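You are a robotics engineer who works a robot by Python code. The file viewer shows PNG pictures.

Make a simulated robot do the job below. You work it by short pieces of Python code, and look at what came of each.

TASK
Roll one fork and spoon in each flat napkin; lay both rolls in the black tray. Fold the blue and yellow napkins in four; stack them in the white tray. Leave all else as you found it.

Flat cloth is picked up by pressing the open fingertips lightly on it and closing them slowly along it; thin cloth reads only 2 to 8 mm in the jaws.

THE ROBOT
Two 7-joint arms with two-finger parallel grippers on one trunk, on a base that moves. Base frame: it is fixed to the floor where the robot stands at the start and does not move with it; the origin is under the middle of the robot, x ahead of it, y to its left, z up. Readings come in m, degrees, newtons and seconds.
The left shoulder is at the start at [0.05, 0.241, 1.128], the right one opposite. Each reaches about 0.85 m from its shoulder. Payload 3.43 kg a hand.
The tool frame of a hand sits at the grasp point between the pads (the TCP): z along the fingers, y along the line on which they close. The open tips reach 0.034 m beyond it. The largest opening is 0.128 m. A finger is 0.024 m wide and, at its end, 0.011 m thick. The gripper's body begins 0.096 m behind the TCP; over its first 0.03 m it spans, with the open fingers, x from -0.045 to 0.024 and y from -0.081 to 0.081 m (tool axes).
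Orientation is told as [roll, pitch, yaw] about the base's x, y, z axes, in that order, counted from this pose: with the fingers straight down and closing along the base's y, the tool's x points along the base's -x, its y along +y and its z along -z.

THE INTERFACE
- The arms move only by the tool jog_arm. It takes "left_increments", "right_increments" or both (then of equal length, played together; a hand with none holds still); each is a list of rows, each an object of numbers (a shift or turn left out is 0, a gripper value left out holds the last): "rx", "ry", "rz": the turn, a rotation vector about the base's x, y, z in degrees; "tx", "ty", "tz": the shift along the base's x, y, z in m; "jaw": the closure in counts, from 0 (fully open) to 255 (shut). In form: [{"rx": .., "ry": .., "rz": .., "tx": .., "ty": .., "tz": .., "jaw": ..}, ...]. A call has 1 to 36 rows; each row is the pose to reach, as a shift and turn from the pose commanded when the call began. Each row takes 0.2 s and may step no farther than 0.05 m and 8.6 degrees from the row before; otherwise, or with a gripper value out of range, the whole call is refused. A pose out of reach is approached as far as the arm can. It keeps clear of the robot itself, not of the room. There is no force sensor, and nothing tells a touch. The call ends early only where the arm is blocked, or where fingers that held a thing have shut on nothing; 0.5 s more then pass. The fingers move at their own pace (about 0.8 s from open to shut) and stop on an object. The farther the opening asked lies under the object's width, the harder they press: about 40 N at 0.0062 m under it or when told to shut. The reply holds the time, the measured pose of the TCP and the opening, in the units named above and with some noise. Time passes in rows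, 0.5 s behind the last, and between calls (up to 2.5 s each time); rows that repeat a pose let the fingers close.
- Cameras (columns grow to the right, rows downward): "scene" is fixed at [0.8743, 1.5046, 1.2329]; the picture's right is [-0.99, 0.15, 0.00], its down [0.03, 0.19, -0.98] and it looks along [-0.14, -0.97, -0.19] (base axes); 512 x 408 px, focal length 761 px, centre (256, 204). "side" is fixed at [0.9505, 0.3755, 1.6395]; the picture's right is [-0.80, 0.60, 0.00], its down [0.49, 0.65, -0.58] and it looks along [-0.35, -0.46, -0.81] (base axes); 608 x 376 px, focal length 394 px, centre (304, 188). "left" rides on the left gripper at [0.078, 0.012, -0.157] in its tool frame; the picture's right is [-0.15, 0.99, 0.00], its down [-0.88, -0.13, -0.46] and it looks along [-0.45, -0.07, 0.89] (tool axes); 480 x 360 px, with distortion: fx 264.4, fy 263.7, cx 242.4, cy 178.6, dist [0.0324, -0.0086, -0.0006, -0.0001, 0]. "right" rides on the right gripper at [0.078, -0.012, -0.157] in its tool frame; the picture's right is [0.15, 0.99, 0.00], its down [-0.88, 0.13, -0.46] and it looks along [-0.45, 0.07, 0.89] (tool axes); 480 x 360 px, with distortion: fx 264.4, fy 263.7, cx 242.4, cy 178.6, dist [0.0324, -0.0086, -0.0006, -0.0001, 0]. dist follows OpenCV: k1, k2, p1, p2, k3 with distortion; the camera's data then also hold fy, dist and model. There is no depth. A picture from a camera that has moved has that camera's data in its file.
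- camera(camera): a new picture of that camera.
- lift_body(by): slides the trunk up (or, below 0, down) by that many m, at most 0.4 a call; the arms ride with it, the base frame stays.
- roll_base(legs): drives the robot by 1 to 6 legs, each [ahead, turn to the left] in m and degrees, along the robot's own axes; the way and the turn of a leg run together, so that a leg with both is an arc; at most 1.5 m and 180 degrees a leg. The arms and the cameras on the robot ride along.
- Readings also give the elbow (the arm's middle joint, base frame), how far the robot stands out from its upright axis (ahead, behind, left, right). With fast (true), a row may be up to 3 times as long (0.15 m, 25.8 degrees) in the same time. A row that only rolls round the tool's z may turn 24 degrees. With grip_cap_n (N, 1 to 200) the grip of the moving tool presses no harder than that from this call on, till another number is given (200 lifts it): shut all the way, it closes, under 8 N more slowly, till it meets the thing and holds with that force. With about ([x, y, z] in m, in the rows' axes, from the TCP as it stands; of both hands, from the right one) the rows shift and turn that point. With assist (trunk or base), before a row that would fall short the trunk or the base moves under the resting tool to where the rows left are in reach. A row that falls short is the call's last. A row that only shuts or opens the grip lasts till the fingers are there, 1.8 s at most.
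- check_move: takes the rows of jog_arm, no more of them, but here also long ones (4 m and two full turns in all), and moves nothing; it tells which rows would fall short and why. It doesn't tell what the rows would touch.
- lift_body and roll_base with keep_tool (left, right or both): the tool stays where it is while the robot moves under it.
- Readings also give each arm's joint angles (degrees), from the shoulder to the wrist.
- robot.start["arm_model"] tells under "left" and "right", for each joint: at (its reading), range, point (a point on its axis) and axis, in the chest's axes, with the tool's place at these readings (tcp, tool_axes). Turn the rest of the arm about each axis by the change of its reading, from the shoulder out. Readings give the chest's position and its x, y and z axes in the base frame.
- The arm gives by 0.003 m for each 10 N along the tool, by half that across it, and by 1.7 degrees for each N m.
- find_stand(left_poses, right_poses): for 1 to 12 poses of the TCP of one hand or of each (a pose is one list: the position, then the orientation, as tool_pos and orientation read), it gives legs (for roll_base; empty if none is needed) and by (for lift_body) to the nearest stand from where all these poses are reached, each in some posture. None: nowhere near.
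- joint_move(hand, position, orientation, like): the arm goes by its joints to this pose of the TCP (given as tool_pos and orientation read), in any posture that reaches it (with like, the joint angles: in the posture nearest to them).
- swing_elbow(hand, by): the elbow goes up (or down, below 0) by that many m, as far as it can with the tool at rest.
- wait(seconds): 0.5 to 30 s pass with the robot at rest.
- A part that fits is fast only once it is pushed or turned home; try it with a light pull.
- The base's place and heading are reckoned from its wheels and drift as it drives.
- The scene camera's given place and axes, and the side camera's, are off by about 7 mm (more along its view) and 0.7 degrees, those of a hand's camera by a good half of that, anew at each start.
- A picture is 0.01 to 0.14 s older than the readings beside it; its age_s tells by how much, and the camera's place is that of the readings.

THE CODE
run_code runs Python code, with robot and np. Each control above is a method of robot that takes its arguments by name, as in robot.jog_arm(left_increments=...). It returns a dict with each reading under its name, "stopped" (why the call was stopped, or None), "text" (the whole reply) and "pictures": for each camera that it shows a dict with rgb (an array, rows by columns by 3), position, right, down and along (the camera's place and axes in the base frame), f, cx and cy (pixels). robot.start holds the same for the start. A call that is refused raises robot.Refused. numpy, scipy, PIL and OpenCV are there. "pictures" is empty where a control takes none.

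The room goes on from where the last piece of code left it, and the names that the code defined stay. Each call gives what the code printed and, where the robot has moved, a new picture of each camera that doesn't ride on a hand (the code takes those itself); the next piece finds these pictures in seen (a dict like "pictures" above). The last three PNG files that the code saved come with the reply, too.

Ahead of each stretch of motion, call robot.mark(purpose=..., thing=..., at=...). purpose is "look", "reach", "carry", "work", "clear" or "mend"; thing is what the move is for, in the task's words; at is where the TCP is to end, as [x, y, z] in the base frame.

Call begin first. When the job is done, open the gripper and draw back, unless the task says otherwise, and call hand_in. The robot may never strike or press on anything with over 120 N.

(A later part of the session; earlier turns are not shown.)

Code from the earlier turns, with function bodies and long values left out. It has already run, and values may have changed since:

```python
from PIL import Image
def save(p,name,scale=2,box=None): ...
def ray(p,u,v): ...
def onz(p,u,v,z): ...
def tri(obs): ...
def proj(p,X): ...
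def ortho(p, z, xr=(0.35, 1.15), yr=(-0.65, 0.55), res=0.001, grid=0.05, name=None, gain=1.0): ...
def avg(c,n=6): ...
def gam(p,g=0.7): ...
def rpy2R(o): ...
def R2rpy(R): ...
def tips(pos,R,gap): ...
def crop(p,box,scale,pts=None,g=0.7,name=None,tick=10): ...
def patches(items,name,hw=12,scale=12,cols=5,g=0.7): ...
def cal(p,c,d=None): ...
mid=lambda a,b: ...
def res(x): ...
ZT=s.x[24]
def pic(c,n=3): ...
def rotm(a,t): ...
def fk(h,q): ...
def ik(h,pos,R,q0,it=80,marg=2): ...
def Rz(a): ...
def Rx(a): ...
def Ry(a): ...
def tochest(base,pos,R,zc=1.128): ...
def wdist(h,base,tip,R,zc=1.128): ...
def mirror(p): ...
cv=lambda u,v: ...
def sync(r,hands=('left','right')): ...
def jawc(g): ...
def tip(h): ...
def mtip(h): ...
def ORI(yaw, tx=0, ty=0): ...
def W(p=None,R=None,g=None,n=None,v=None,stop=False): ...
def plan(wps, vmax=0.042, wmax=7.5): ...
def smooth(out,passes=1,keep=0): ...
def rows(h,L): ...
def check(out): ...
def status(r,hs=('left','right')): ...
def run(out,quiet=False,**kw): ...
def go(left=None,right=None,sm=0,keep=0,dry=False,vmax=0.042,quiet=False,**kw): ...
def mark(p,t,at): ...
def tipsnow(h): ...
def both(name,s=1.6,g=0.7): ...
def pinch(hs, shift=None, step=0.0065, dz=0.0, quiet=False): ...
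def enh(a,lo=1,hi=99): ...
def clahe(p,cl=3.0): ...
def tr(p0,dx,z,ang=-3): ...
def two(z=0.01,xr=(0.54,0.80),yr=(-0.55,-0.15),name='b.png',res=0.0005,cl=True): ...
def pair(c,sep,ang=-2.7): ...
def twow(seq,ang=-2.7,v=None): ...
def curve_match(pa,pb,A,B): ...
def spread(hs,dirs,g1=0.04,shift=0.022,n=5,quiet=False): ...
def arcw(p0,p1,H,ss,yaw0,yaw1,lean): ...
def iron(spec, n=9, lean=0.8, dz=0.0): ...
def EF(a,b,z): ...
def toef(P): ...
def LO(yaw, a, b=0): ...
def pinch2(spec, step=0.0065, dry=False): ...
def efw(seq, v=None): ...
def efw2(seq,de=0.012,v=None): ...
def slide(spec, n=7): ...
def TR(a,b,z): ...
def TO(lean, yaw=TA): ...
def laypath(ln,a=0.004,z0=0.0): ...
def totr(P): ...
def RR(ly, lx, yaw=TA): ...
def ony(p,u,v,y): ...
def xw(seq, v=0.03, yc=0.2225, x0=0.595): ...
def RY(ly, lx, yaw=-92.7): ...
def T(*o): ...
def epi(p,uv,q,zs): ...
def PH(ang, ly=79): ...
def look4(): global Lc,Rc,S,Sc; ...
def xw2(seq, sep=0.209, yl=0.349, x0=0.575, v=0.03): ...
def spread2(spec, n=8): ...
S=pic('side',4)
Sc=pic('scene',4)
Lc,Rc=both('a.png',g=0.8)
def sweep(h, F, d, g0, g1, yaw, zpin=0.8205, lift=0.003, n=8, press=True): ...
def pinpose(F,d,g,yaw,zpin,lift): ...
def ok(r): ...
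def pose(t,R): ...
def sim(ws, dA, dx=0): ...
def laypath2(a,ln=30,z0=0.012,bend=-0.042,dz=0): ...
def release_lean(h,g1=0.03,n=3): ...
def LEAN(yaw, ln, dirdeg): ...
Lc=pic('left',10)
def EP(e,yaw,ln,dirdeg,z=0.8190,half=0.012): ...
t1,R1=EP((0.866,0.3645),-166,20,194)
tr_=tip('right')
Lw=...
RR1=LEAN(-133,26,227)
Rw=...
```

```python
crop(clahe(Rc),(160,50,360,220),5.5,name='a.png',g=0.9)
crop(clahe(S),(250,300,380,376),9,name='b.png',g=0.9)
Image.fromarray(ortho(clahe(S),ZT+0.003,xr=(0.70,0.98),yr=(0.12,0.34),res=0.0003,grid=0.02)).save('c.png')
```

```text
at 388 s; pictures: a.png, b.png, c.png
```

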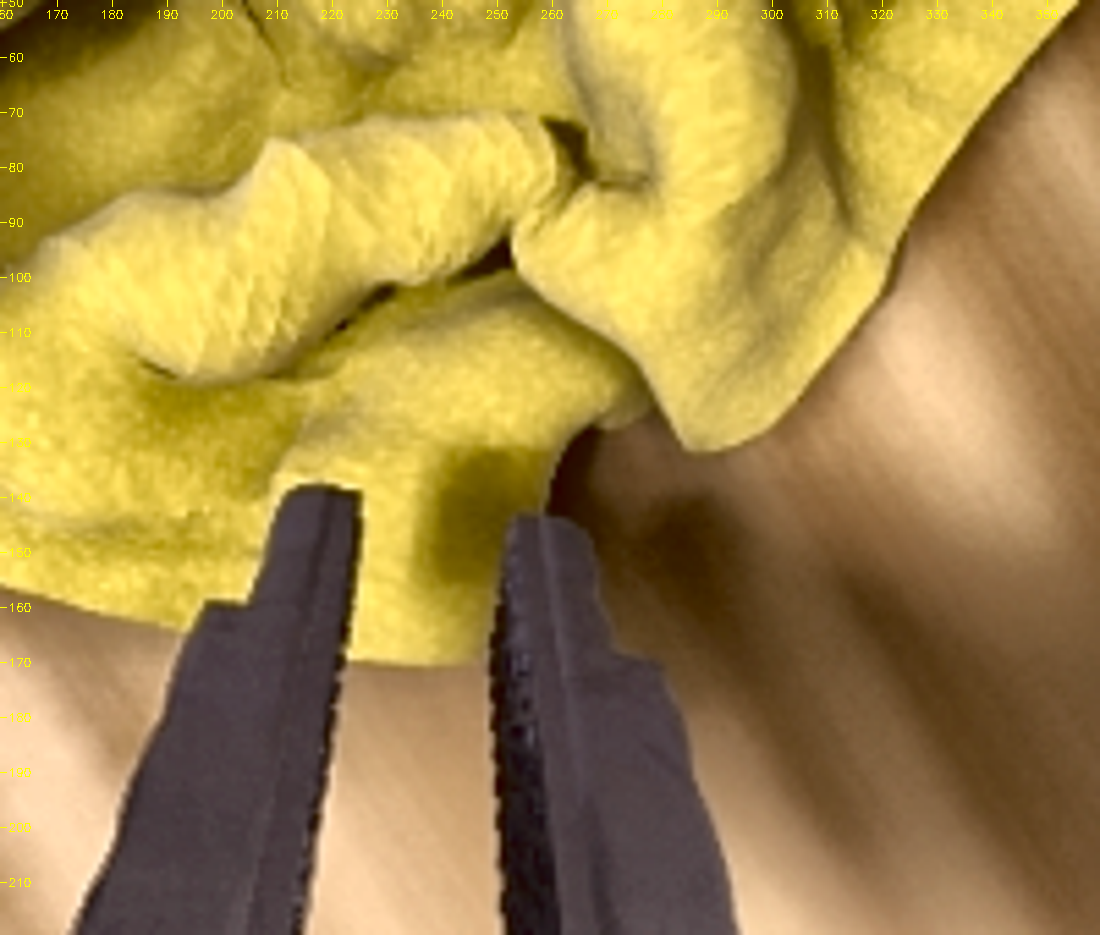

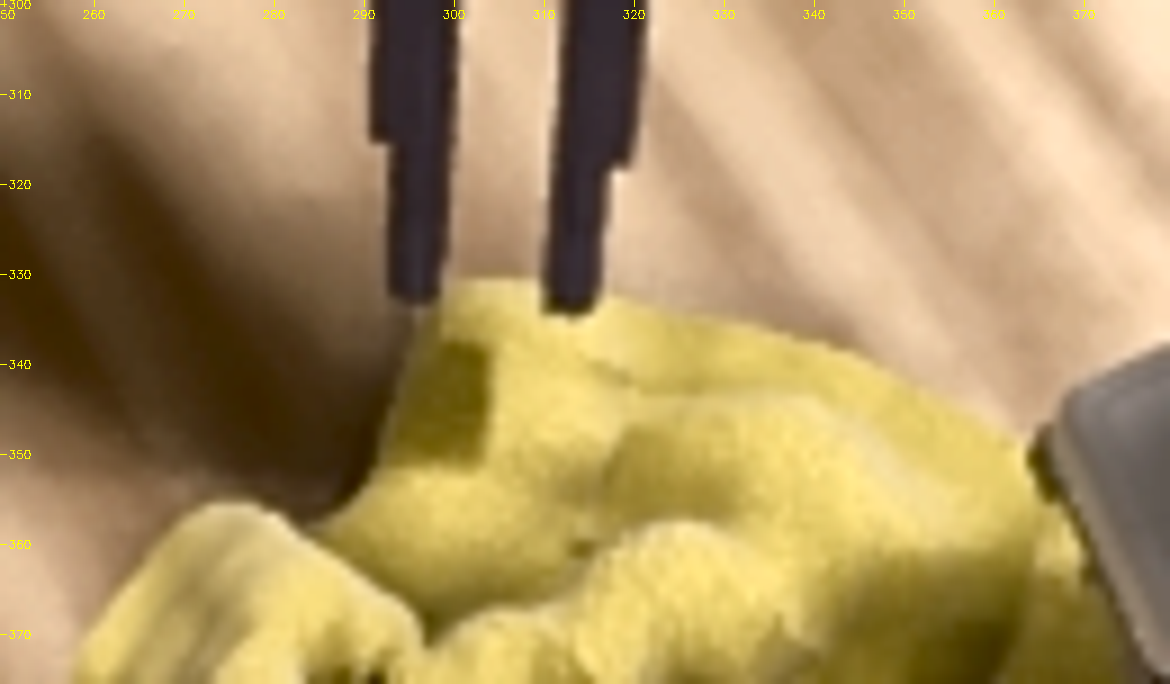

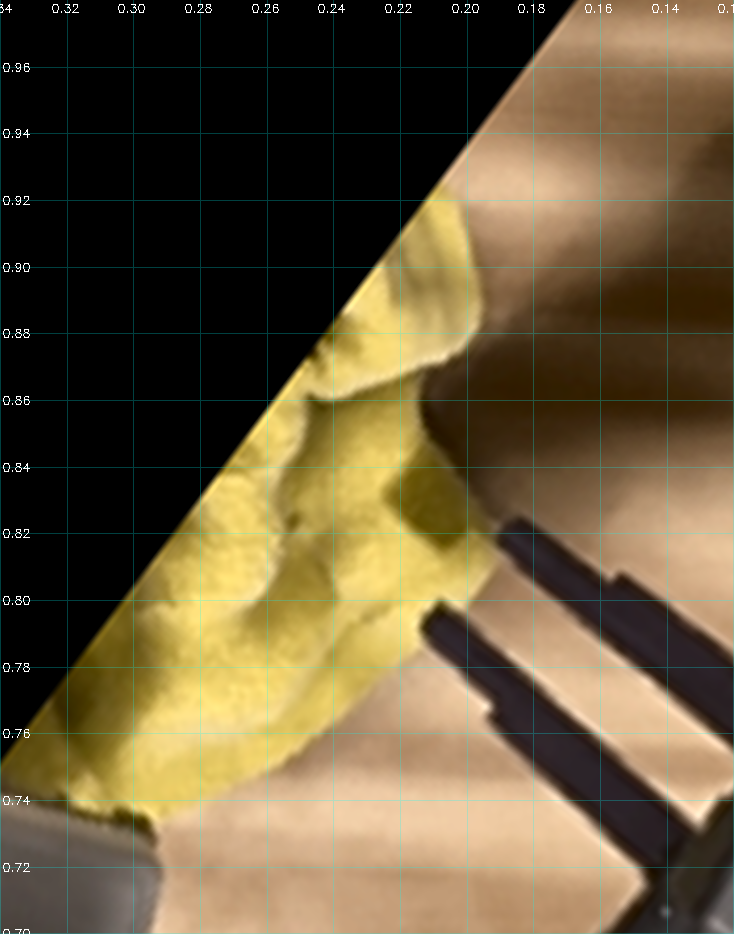

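```python
t2,R2=EP((0.816,0.209),-133,21,227,0.8192)
Rw=[W(t2+[-0.005,-0.004,0.02],R2,g=0.004,n=3),W(t2,R2,n=3)]
Rd=[W(*EP((0.803,0.194),-133,19,227,0.8193),n=2),W(*EP((0.775,0.168),-133,12,227,0.8193),n=3),W(*EP((0.742,0.142),-133,4,227,0.8193),n=3),W([0.722,0.133,0.8193],ORI(-143),n=3),W([0.68,0.118,0.8193],ORI(-158),n=3),W([0.64,0.108,0.8193],ORI(-168),n=3)]
Ld=[W([0.714,0.349,0.8193],ORI(-105),n=2),W([0.708,0.345,0.8193],ORI(-108),n=3),W([0.695,0.34,0.8193],ORI(-114),n=3),W([0.68,0.338,0.8193],ORI(-122),n=3),W([0.65,0.336,0.8193],ORI(-132),n=3),W([0.62,0.336,0.8193],ORI(-140),n=3)]
l0=[W(tip('left'),n=3),W(tip('left'),n=3)]
if ok(go(left=l0+Ld,right=Rw+Rd,dry=True)):
    mark('reach','yellow napkin',t2-R2[:,2]*0.034)
    go(right=Rw)
    mark('work','yellow napkin',[0.64,0.108,0.853])
    go(left=Ld,right=Rd)
    look4()
    save(np.hstack([gam(Lc,0.7),gam(Rc,0.7)]),'a.png',1.7)
    two(0.002,(0.56,0.96),(0.04,0.42),'b.png',0.0005)
    crop(clahe(S),(250,230,450,376),6,name='c.png',g=0.9)
```

```text
check (23 rows): every row is in reach
  right tip [0.8232 0.2165 0.8255] err mm [-0.4 -0.8  2. ] deg 0.2 gap 0.0036 q [82.6, -7.3, -86.2, 45.6, -107.0, 68.8, 24.3] elb [0.635, -0.129, 1.0889]
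  t 389.5 chest [0.2438, -0.0571, 1.1267] base [0.244, -0.0573, 17.0] stopped None
  left tip [0.6209 0.3353 0.8212] err mm [ 0.6 -0.8  1.9] deg 0.5 gap 0.0039 q [103.2, 49.8, -114.1, 99.6, 96.0, -74.6, -109.6] elb [0.359, 0.465, 1.167]
  right tip [0.6414 0.108  0.8215] err mm [1.2 0.1 2.2] deg 0.4 gap 0.0036 q [81.4, 5.0, -86.0, 85.9, -99.1, 92.7, 85.3] elb [0.658, -0.191, 1.081]
  t 393.4 chest [0.244, -0.057, 1.1261] base [0.244, -0.0573, 17.0] stopped None
at 393 s; pictures: scene, side, a.png, b.png, c.png
```

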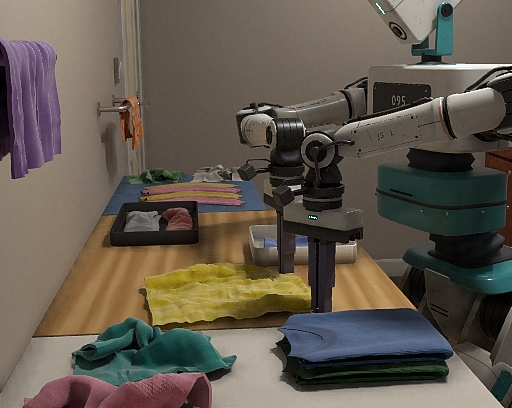

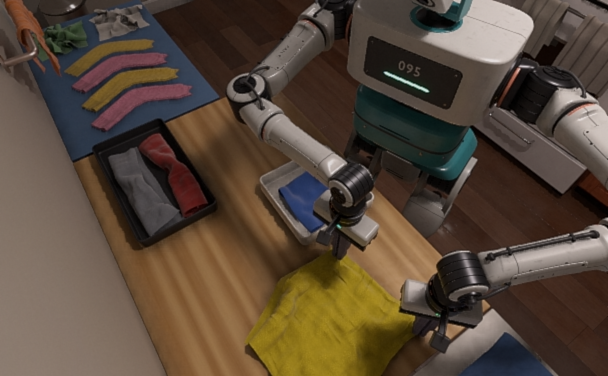

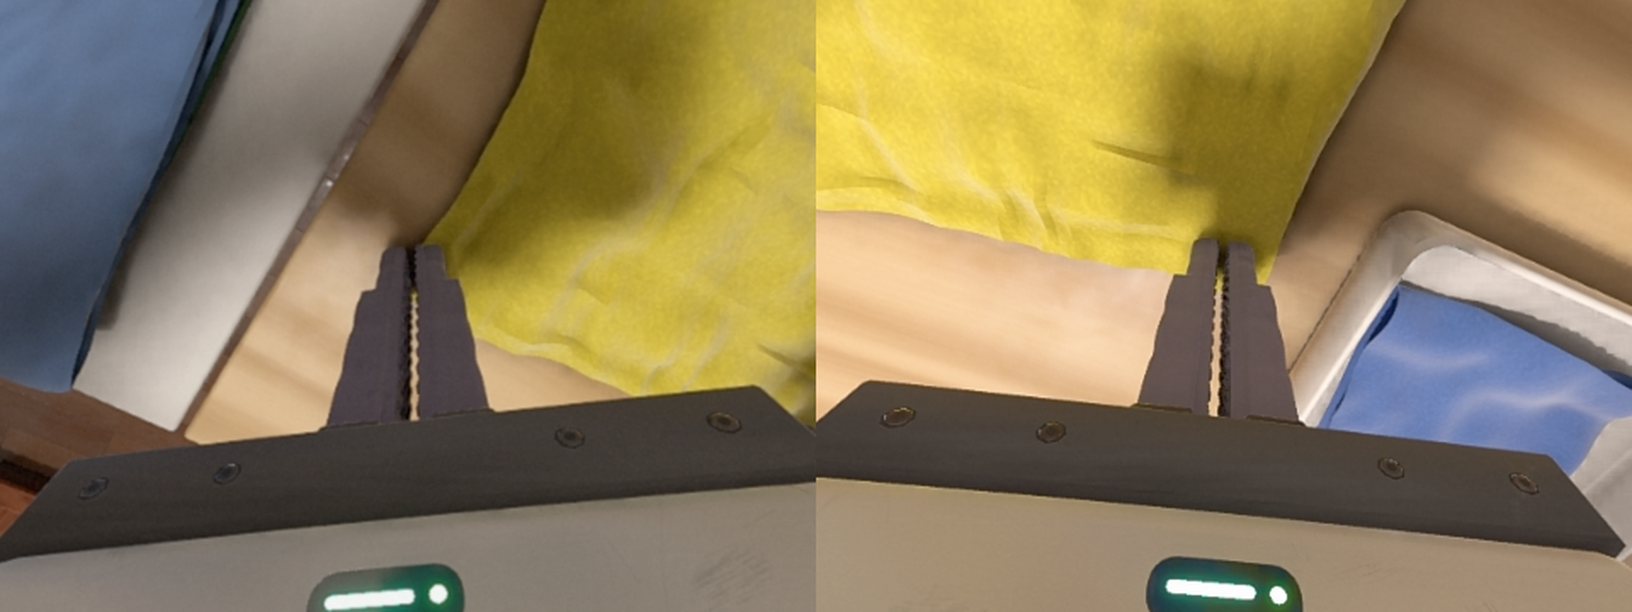

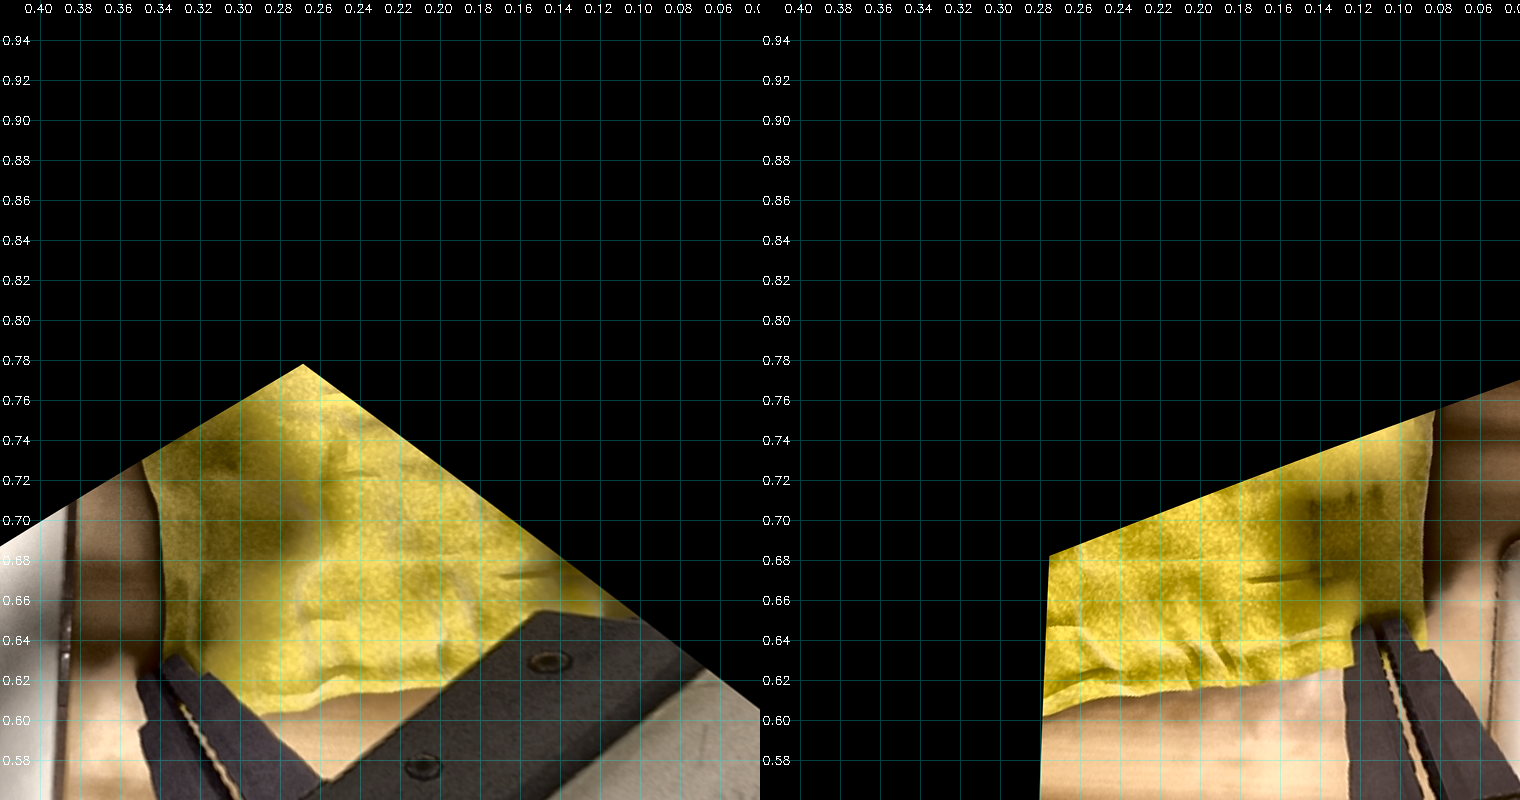

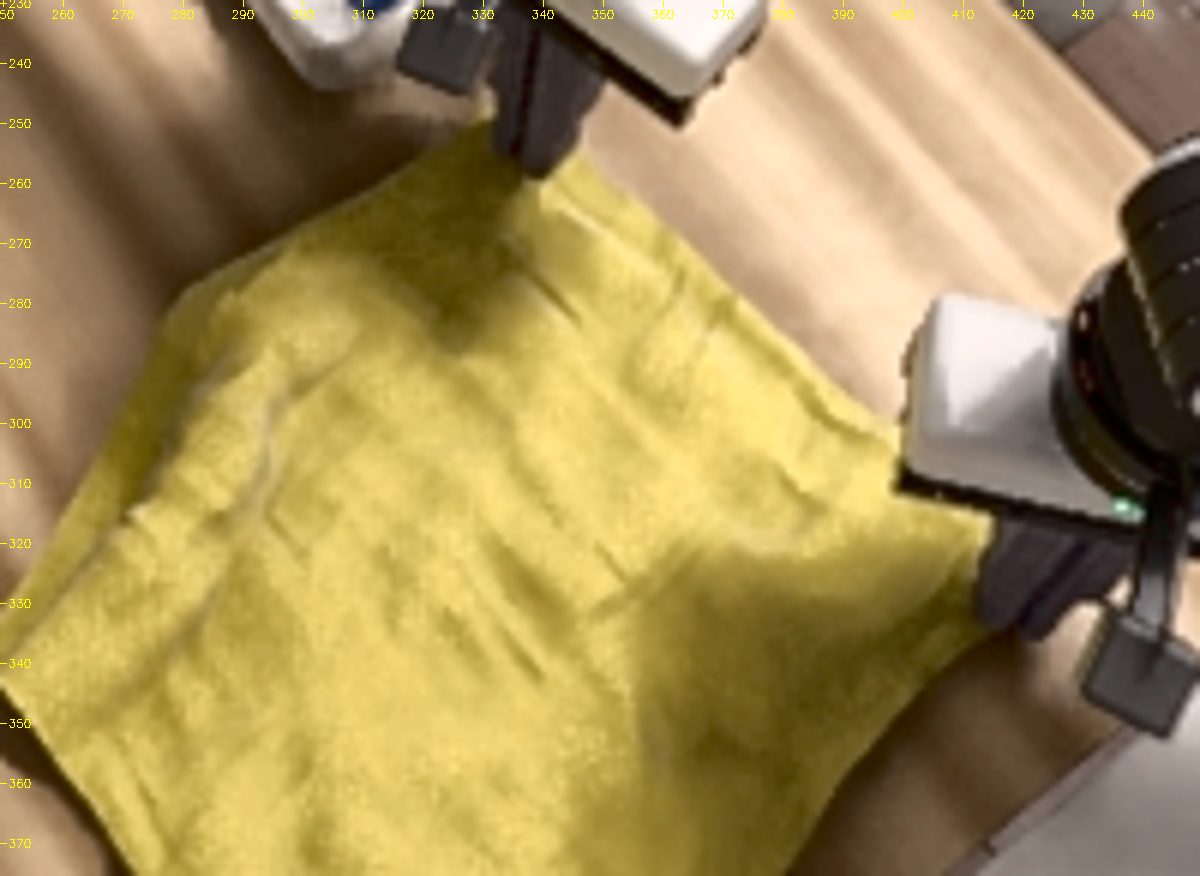

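```python
Image.fromarray(np.hstack([ortho(clahe(p),ZT+0.003,xr=(0.56,0.98),yr=(0.03,0.42),res=0.0005,grid=0.02) for p in (S,Sc)])).save('a.png')
crop(clahe(Sc),(130,250,345,335),6,name='b.png',g=0.9)
crop(clahe(S),(235,240,430,376),6,name='c.png',g=1.0)
```

```text
at 393 s; pictures: a.png, b.png, c.png
```

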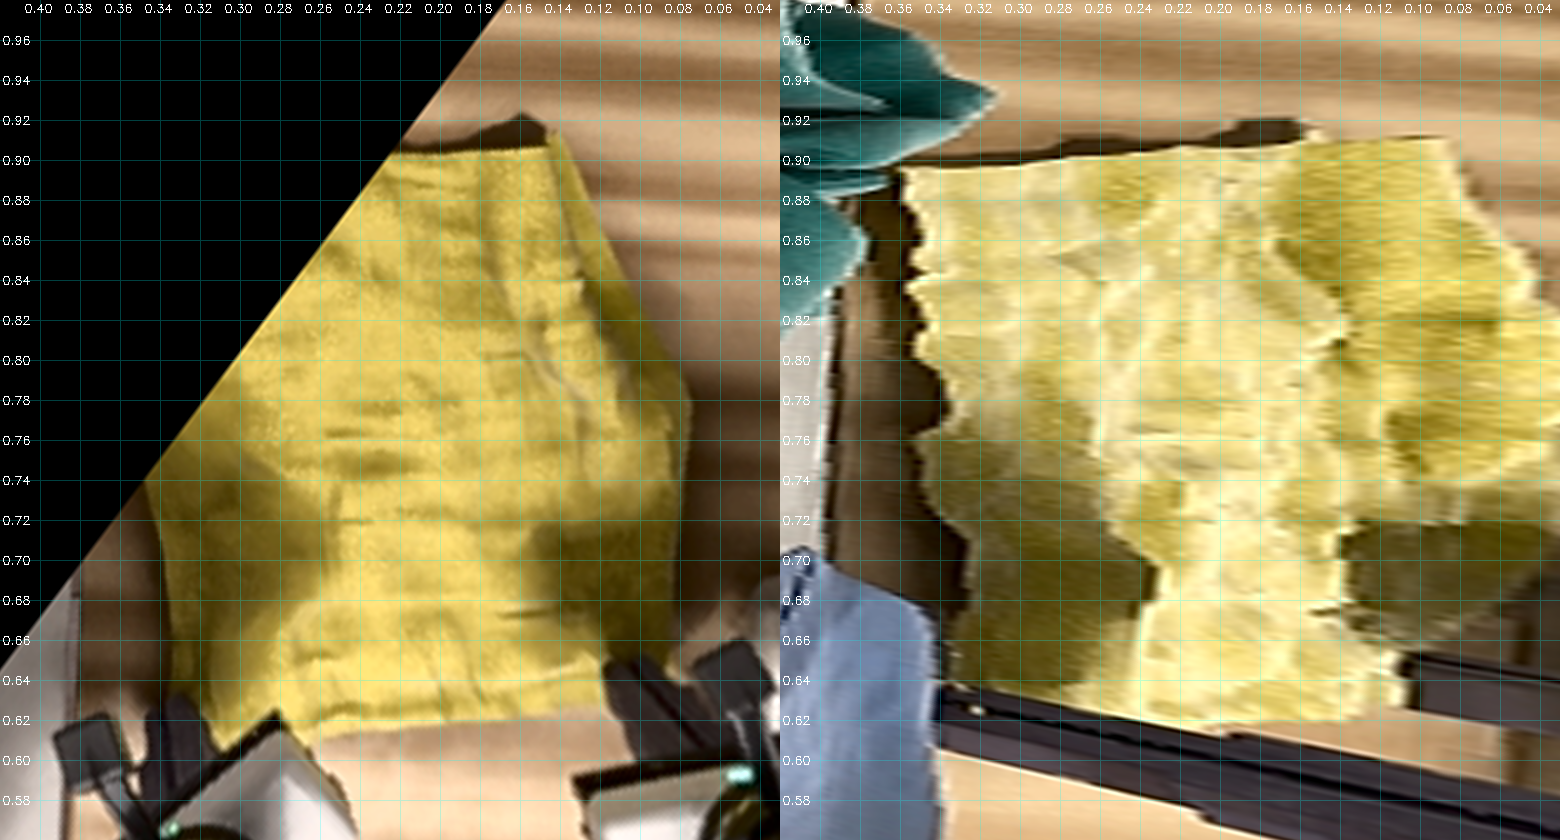

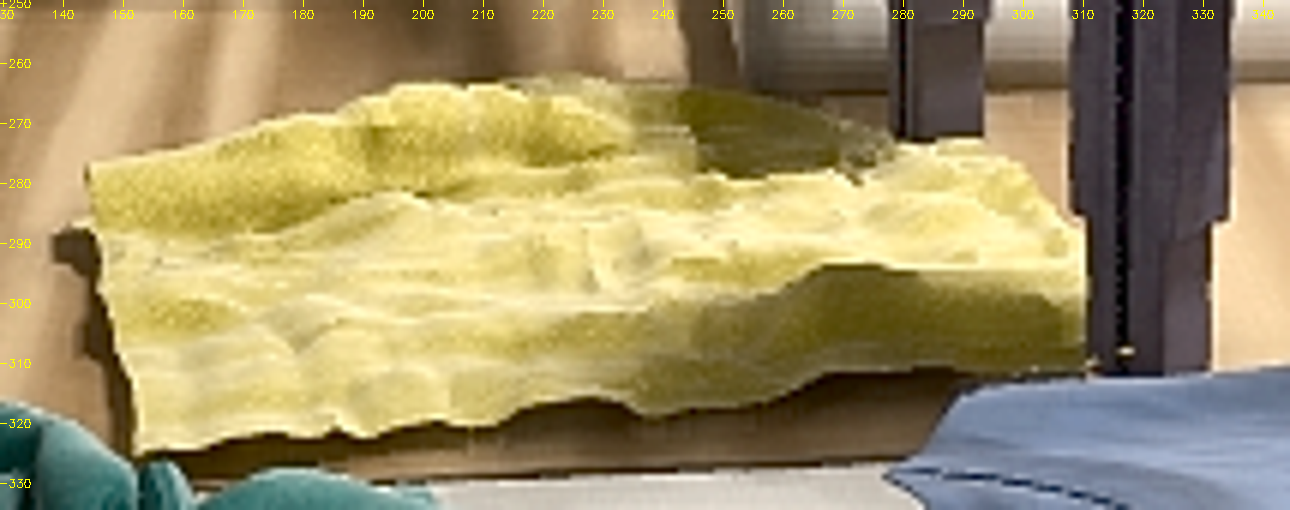

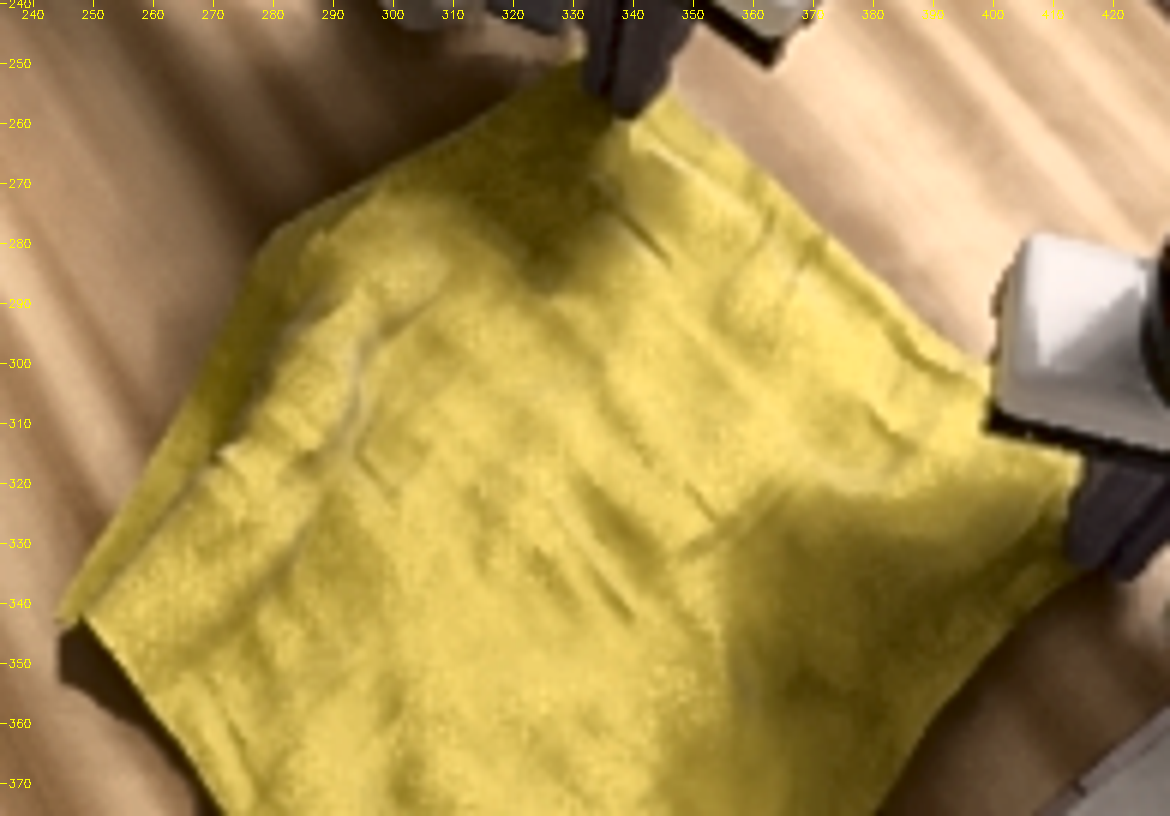

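```python
def two_ws(seq,yl,yr,yaw=-88):
    return [W([x,yl,ZT+z],ORI(yaw,ln),n=n) for x,z,ln,n in seq],[W([x,yr,ZT+z],ORI(yaw,ln),n=n) for x,z,ln,n in seq]
for name,end in [('A',[(0.76,0.13,0,None),(0.70,0.06,-15,None),(0.65,0.012,-25,None)]),('A2',[(0.76,0.13,0,None),(0.70,0.06,-15,None),(0.67,0.012,-30,None)]),('B',[(0.56,0.13,0,None),(0.62,0.07,15,None),(0.675,0.012,25,None)]),('B2',[(0.55,0.13,0,None),(0.61,0.07,15,None),(0.66,0.012,30,None)])]:
    Lw,Rw=two_ws([(0.68,0.05,0,None),(0.73,0.002,0,None)]+end,0.305,0.125)
    print(name,end=' ');go(left=Lw,right=Rw,dry=True)
```

```text
A check (22 rows): every row is in reach
A2 check (22 rows): every row is in reach
B check (25 rows): every row is in reach
B2 check (25 rows): every row is in reach
at 393 s; pictures: scene, side
```

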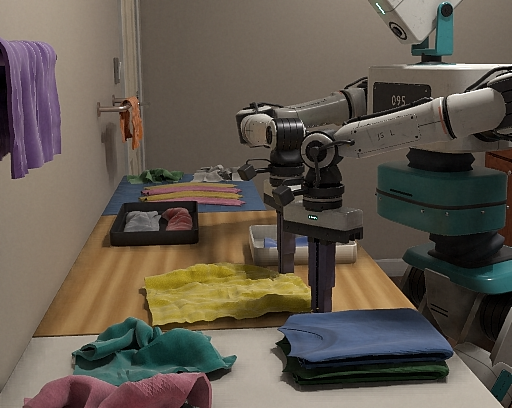

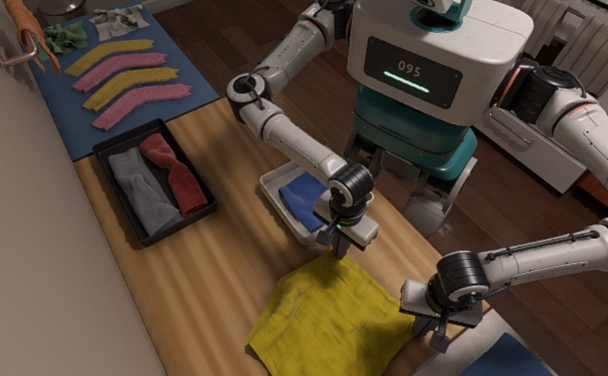

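```python
Ld=[W([0.61,0.338,0.8194],ORI(-141),n=2),W([0.575,0.343,0.8194],ORI(-143),n=3),W([0.552,0.345,0.8194],ORI(-145),n=3)]
Rd=[W([0.629,0.106,0.8194],ORI(-169),n=2),W([0.588,0.102,0.8194],ORI(-171),n=3),W([0.562,0.101,0.8194],ORI(-173),n=3)]
Lh=[W([0.552,0.345,ZT+0.02],ORI(-145),n=2),W([0.60,0.335,ZT+0.07],ORI(-120),g=0.03,n=3),W([0.665,0.315,ZT+0.08],ORI(-97),g=0.055,n=3),W([0.685,0.31,ZT+0.07],ORI(-88),g=0.064,n=2)]
Rh=[W([0.562,0.101,ZT+0.02],ORI(-173),n=2),W([0.64,0.115,ZT+0.07],ORI(-172),g=0.02,n=3),W([0.75,0.135,ZT+0.08],LEAN(-170,7,190),g=0.036,n=3),W([0.80,0.145,ZT+0.068],LEAN(-170,11,190),g=0.04,n=2)]
if ok(go(left=Ld+Lh,right=Rd+Rh,dry=True)):
    mark('work','yellow napkin',[0.562,0.101,0.853])
    go(left=Ld,right=Rd)
    mark('reach','yellow napkin',[0.795,0.145,0.92])
    go(left=Lh,right=Rh)
    look4()
    save(np.hstack([gam(Lc,0.8),gam(Rc,0.8)]),'a.png',1.7)
    two(0.002,(0.50,0.90),(0.04,0.42),'b.png',0.0005)
    crop(clahe(Sc),(160,240,375,335),6,name='c.png',g=0.9)
```

```text
check (20 rows): every row is in reach
  left tip [0.5527 0.3441 0.8212] err mm [ 0.6 -0.8  1.8] deg 0.3 gap 0.0039 q [106.5, 61.8, -116.7, 113.8, 92.5, -75.6, -112.0] elb [0.297, 0.488, 1.164]
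  right tip [0.5628 0.1012 0.8215] err mm [0.8 0.1 2.1] deg 0.2 gap 0.0036 q [79.8, 3.8, -86.6, 99.3, -99.7, 94.1, 104.7] elb [0.655, -0.185, 1.072]
  t 395.5 chest [0.2442, -0.057, 1.1263] base [0.244, -0.0573, 17.0] stopped None
  left tip [0.6846 0.3093 0.8891] err mm [-0.4 -0.6 -0.3] deg 0.2 gap 0.0639 q [108.5, 37.0, -112.2, 84.3, 106.0, -81.0, -61.6] elb [0.41, 0.425, 1.2]
  right tip [0.7998 0.145  0.8878] err mm [-0.1  0.   0.4] deg 0.1 gap 0.0396 q [90.5, -3.9, -84.6, 52.7, -102.5, 89.6, 62.9] elb [0.645, -0.145, 1.13]
  t 398.3 chest [0.2443, -0.0568, 1.1252] base [0.244, -0.0573, 17.0] stopped None
at 398 s; pictures: scene, side, a.png, b.png, c.png
```

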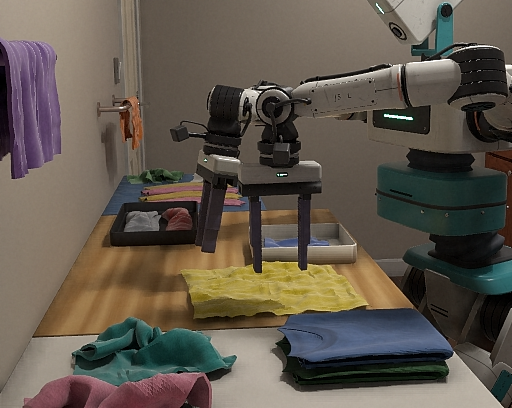

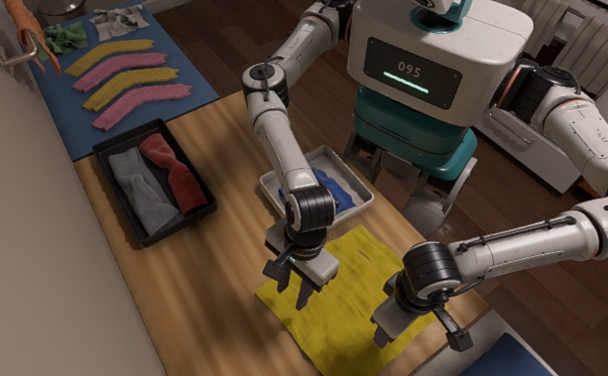

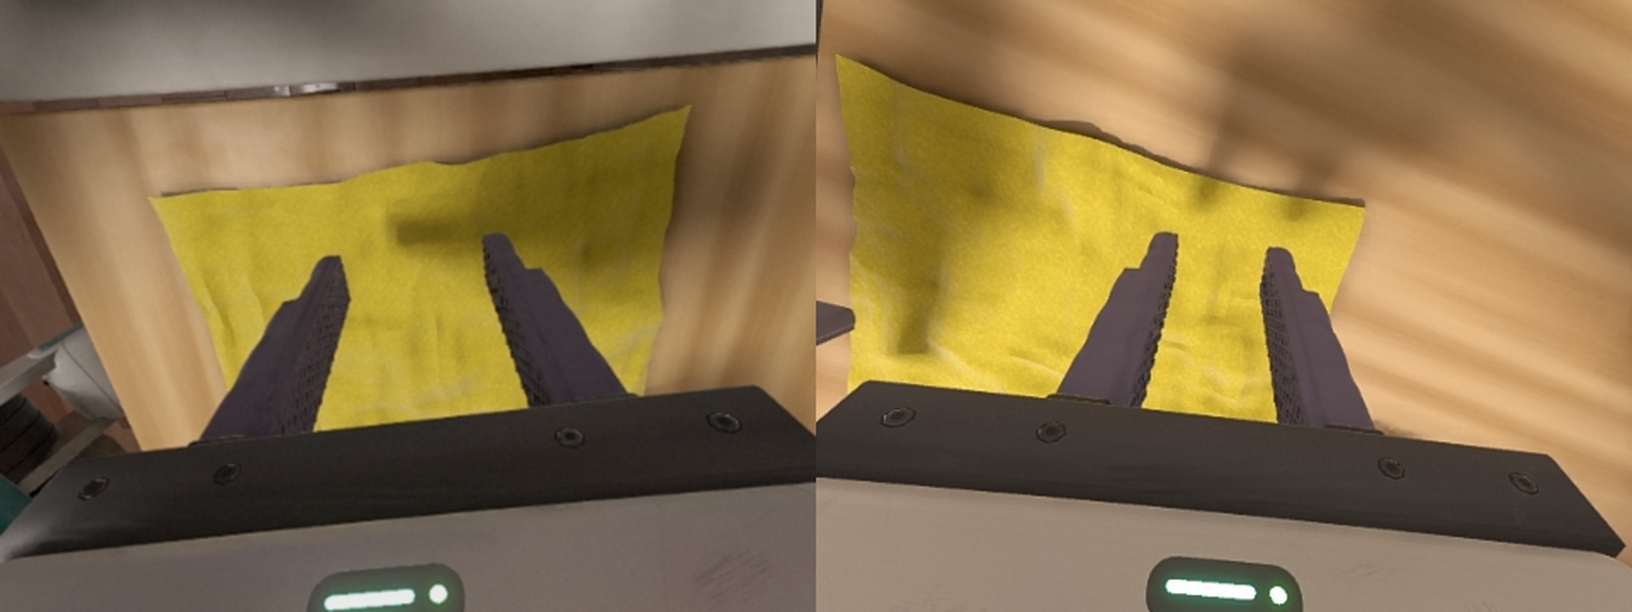

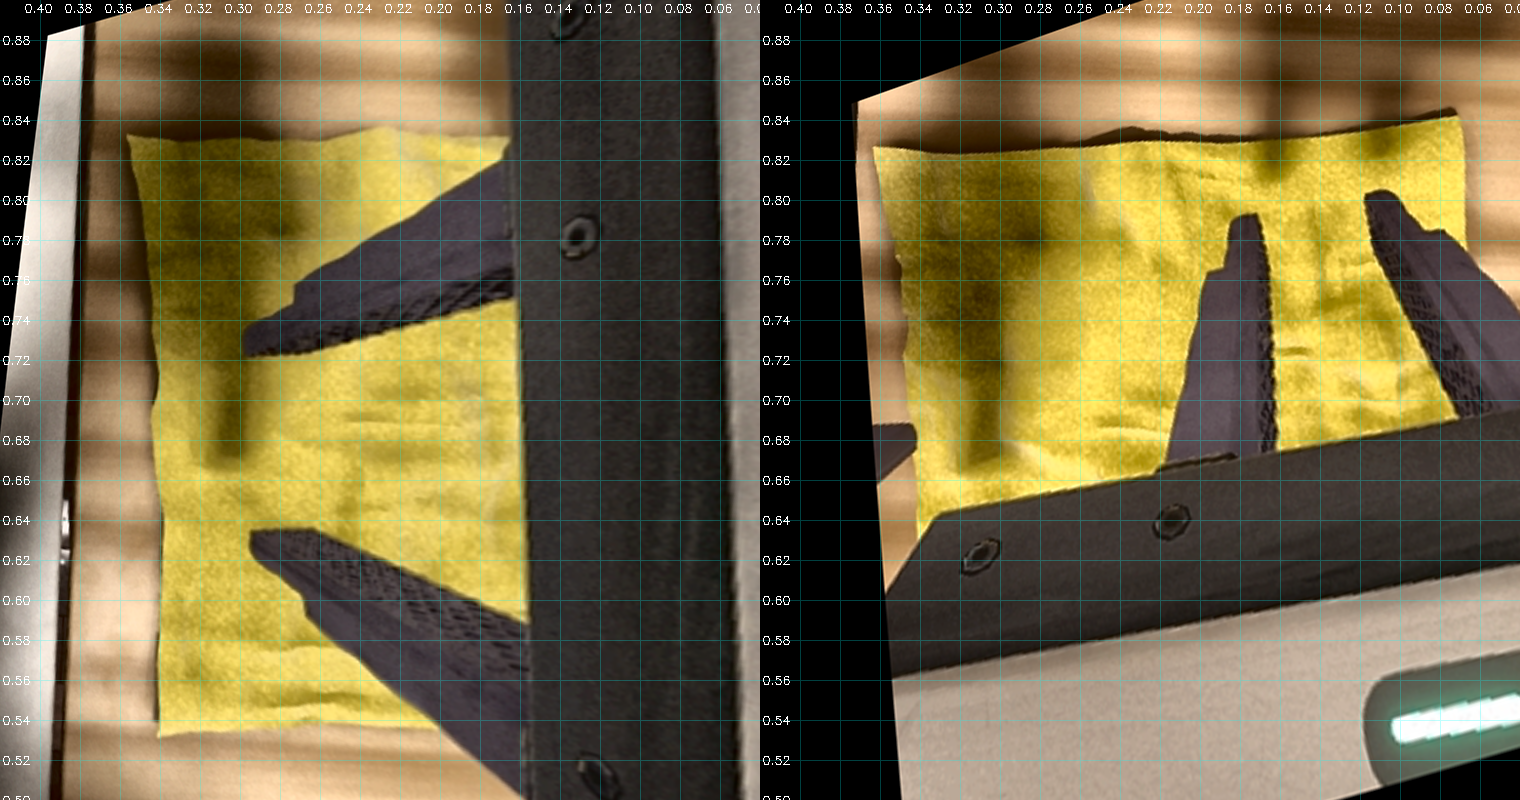

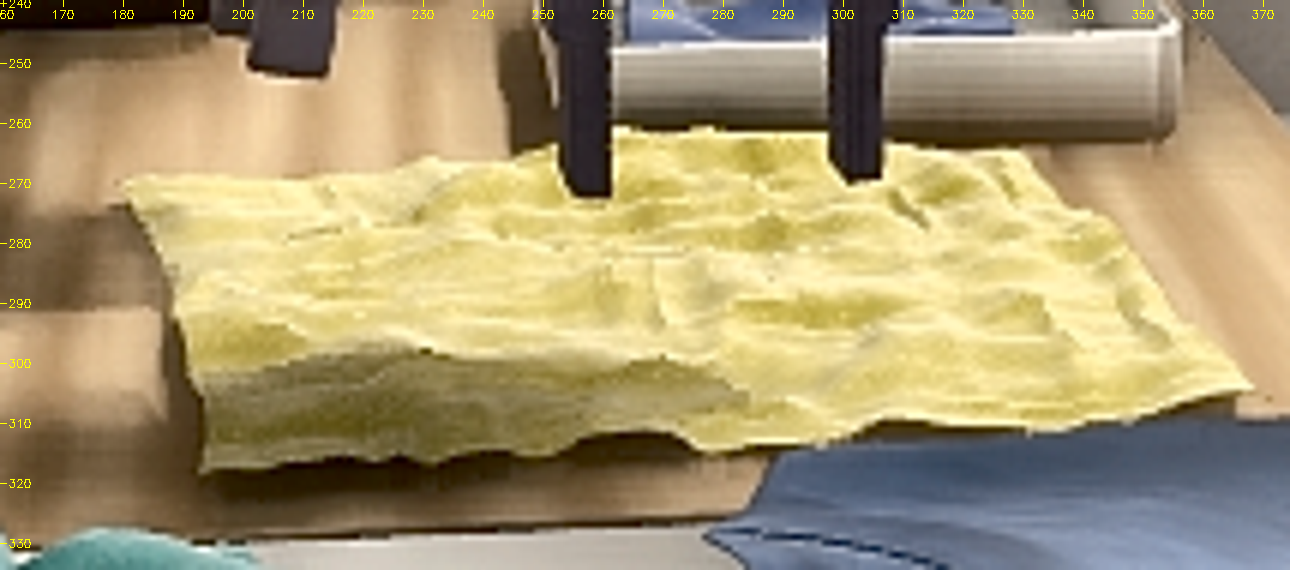

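```python
Image.fromarray(ortho(clahe(S),ZT+0.003,xr=(0.48,0.90),yr=(0.02,0.42),res=0.0004,grid=0.02)).save('a.png')
crop(clahe(S),(245,210,440,376),6,name='b.png',g=1.0)
for nm,p,uv in [('NL',Lc,(87,116)),('FL',Lc,(406,62)),('FL',Rc,(12,32)),('FR',Rc,(323,121))]: print(nm,np.round(onz(p,*uv,ZT+0.004),4))
print(T((Lc,406,62),(Rc,12,32)),T((Lc,87,116),(Sc,368,304)),T((Rc,323,121),(Sc,180,270)))
```

```text
NL [0.5331 0.3415 0.8234]
FL [0.8318 0.3567 0.8234]
FL [0.8266 0.3616 0.8234]
FR [0.8434 0.0718 0.8234]
(array([0.8274, 0.3571, 0.0108]), [0.0007, 0.0007]) (array([0.5426, 0.3433, 0.014 ]), [0.0028, 0.0028]) (array([0.8429, 0.0734, 0.0088]), [0.0004, 0.0004])
at 398 s; pictures: a.png, b.png
```

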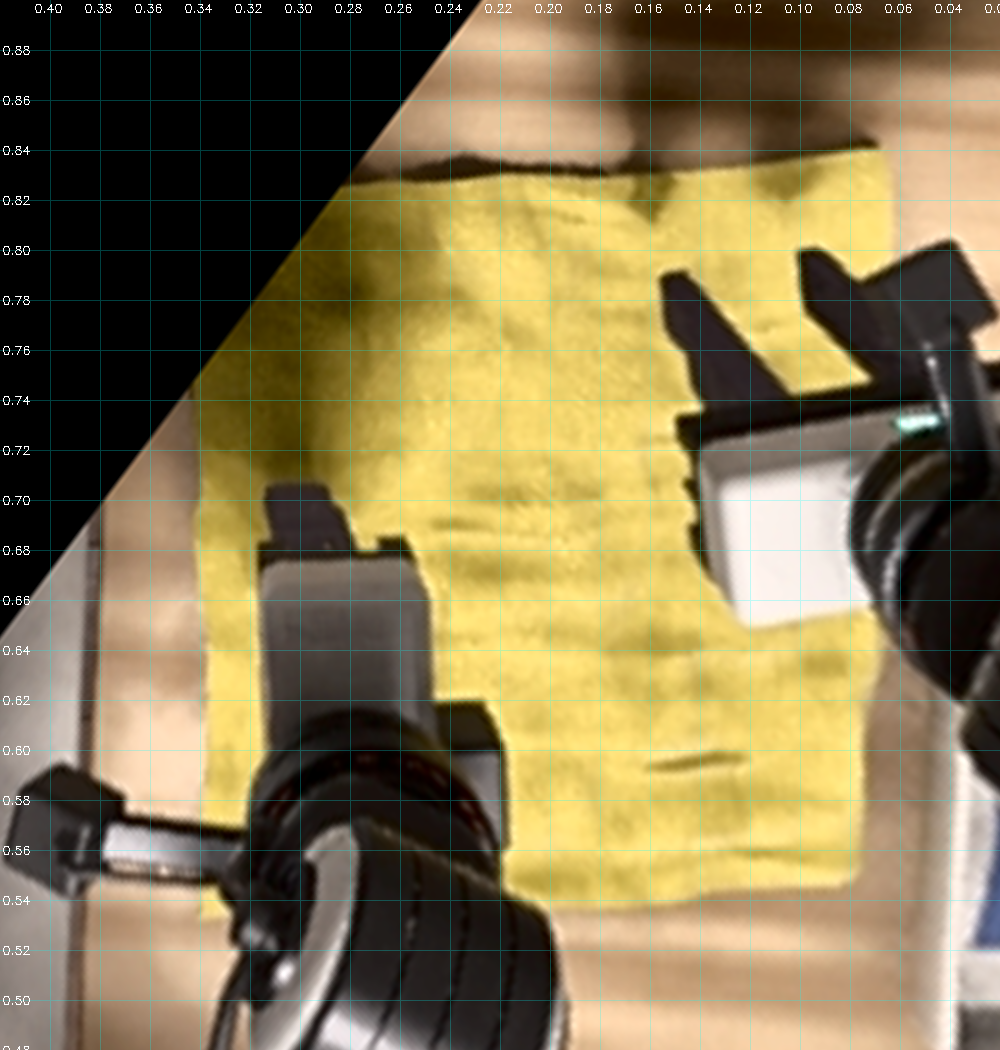

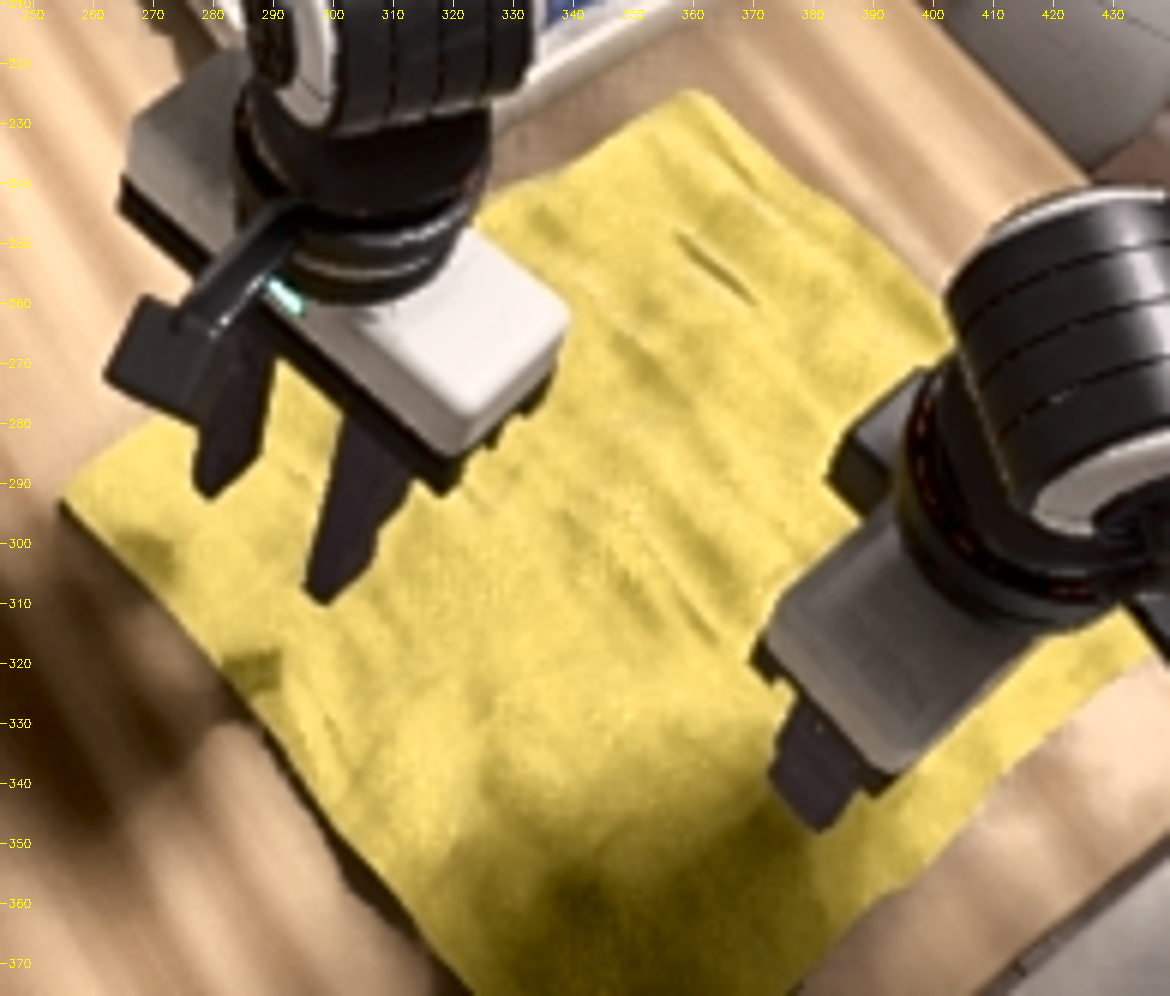

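```python
YW=-86.7
Lw=[W([0.684,0.306,ZT+0.06],ORI(-87.5),n=4),W([0.683,0.302,ZT+0.045],ORI(YW),g=0.058,n=4),W([0.682,0.299,ZT+0.02],ORI(YW),n=3),W([0.682,0.299,0.8194],ORI(YW),n=3)]
Rw=[W([0.765,0.125,ZT+0.065],LEAN(-142,7,190),g=0.048,n=4),W([0.72,0.116,ZT+0.052],LEAN(-112,2,190),g=0.058,n=4),W([0.696,0.117,ZT+0.026],ORI(-90),n=3),W([0.693,0.117,0.8194],ORI(YW),n=3)]
if ok(go(left=Lw,right=Rw,dry=True)):
    mark('reach','yellow napkin',[0.693,0.117,0.853])
    go(left=Lw,right=Rw)
    mark('work','yellow napkin',[0.693,0.117,0.853])
    pinch2({'left':(np.array([0.0005,0,0.0003]),None),'right':(np.array([0.0005,0,0.0003]),None)},step=0.0065)
    look4()
    save(np.hstack([gam(Lc,0.8),gam(Rc,0.8)]),'a.png',1.7)
    two(0.002,(0.50,0.90),(0.04,0.42),'b.png',0.0005)
    crop(clahe(Sc),(160,240,375,335),6,name='c.png',g=0.9)
```

```text
check (15 rows): every row is in reach
  left tip [0.6819 0.2985 0.8211] err mm [-0.2 -0.4  1.7] deg 0.2 gap 0.0579 q [102.1, 36.0, -114.9, 85.8, 101.6, -73.2, -57.4] elb [0.421, 0.423, 1.173]
  right tip [0.6928 0.117  0.8208] err mm [-0.3 -0.1  1.4] deg 0.2 gap 0.0576 q [84.0, 3.4, -88.2, 73.6, -96.2, 89.5, -6.2] elb [0.657, -0.182, 1.094]
  t 401.6 chest [0.2439, -0.057, 1.1264] base [0.244, -0.0573, 17.0] stopped None
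  left tip [0.6821 0.2985 0.8211] err mm [-0.3 -0.4  1.4] deg 0.3 gap 0.0096 q [101.9, 35.8, -114.6, 85.6, 101.6, -73.6, -57.8] elb [0.421, 0.423, 1.172]
  right tip [0.693  0.1175 0.8209] err mm [-0.6  0.4  1.2] deg 0.2 gap 0.003 q [84.0, 3.3, -88.2, 73.5, -96.2, 89.5, -6.3] elb [0.657, -0.182, 1.094]
  t 410.5 chest [0.2441, -0.057, 1.1262] base [0.244, -0.0573, 17.0] stopped None
at 411 s; pictures: scene, side, a.png, b.png, c.png
```

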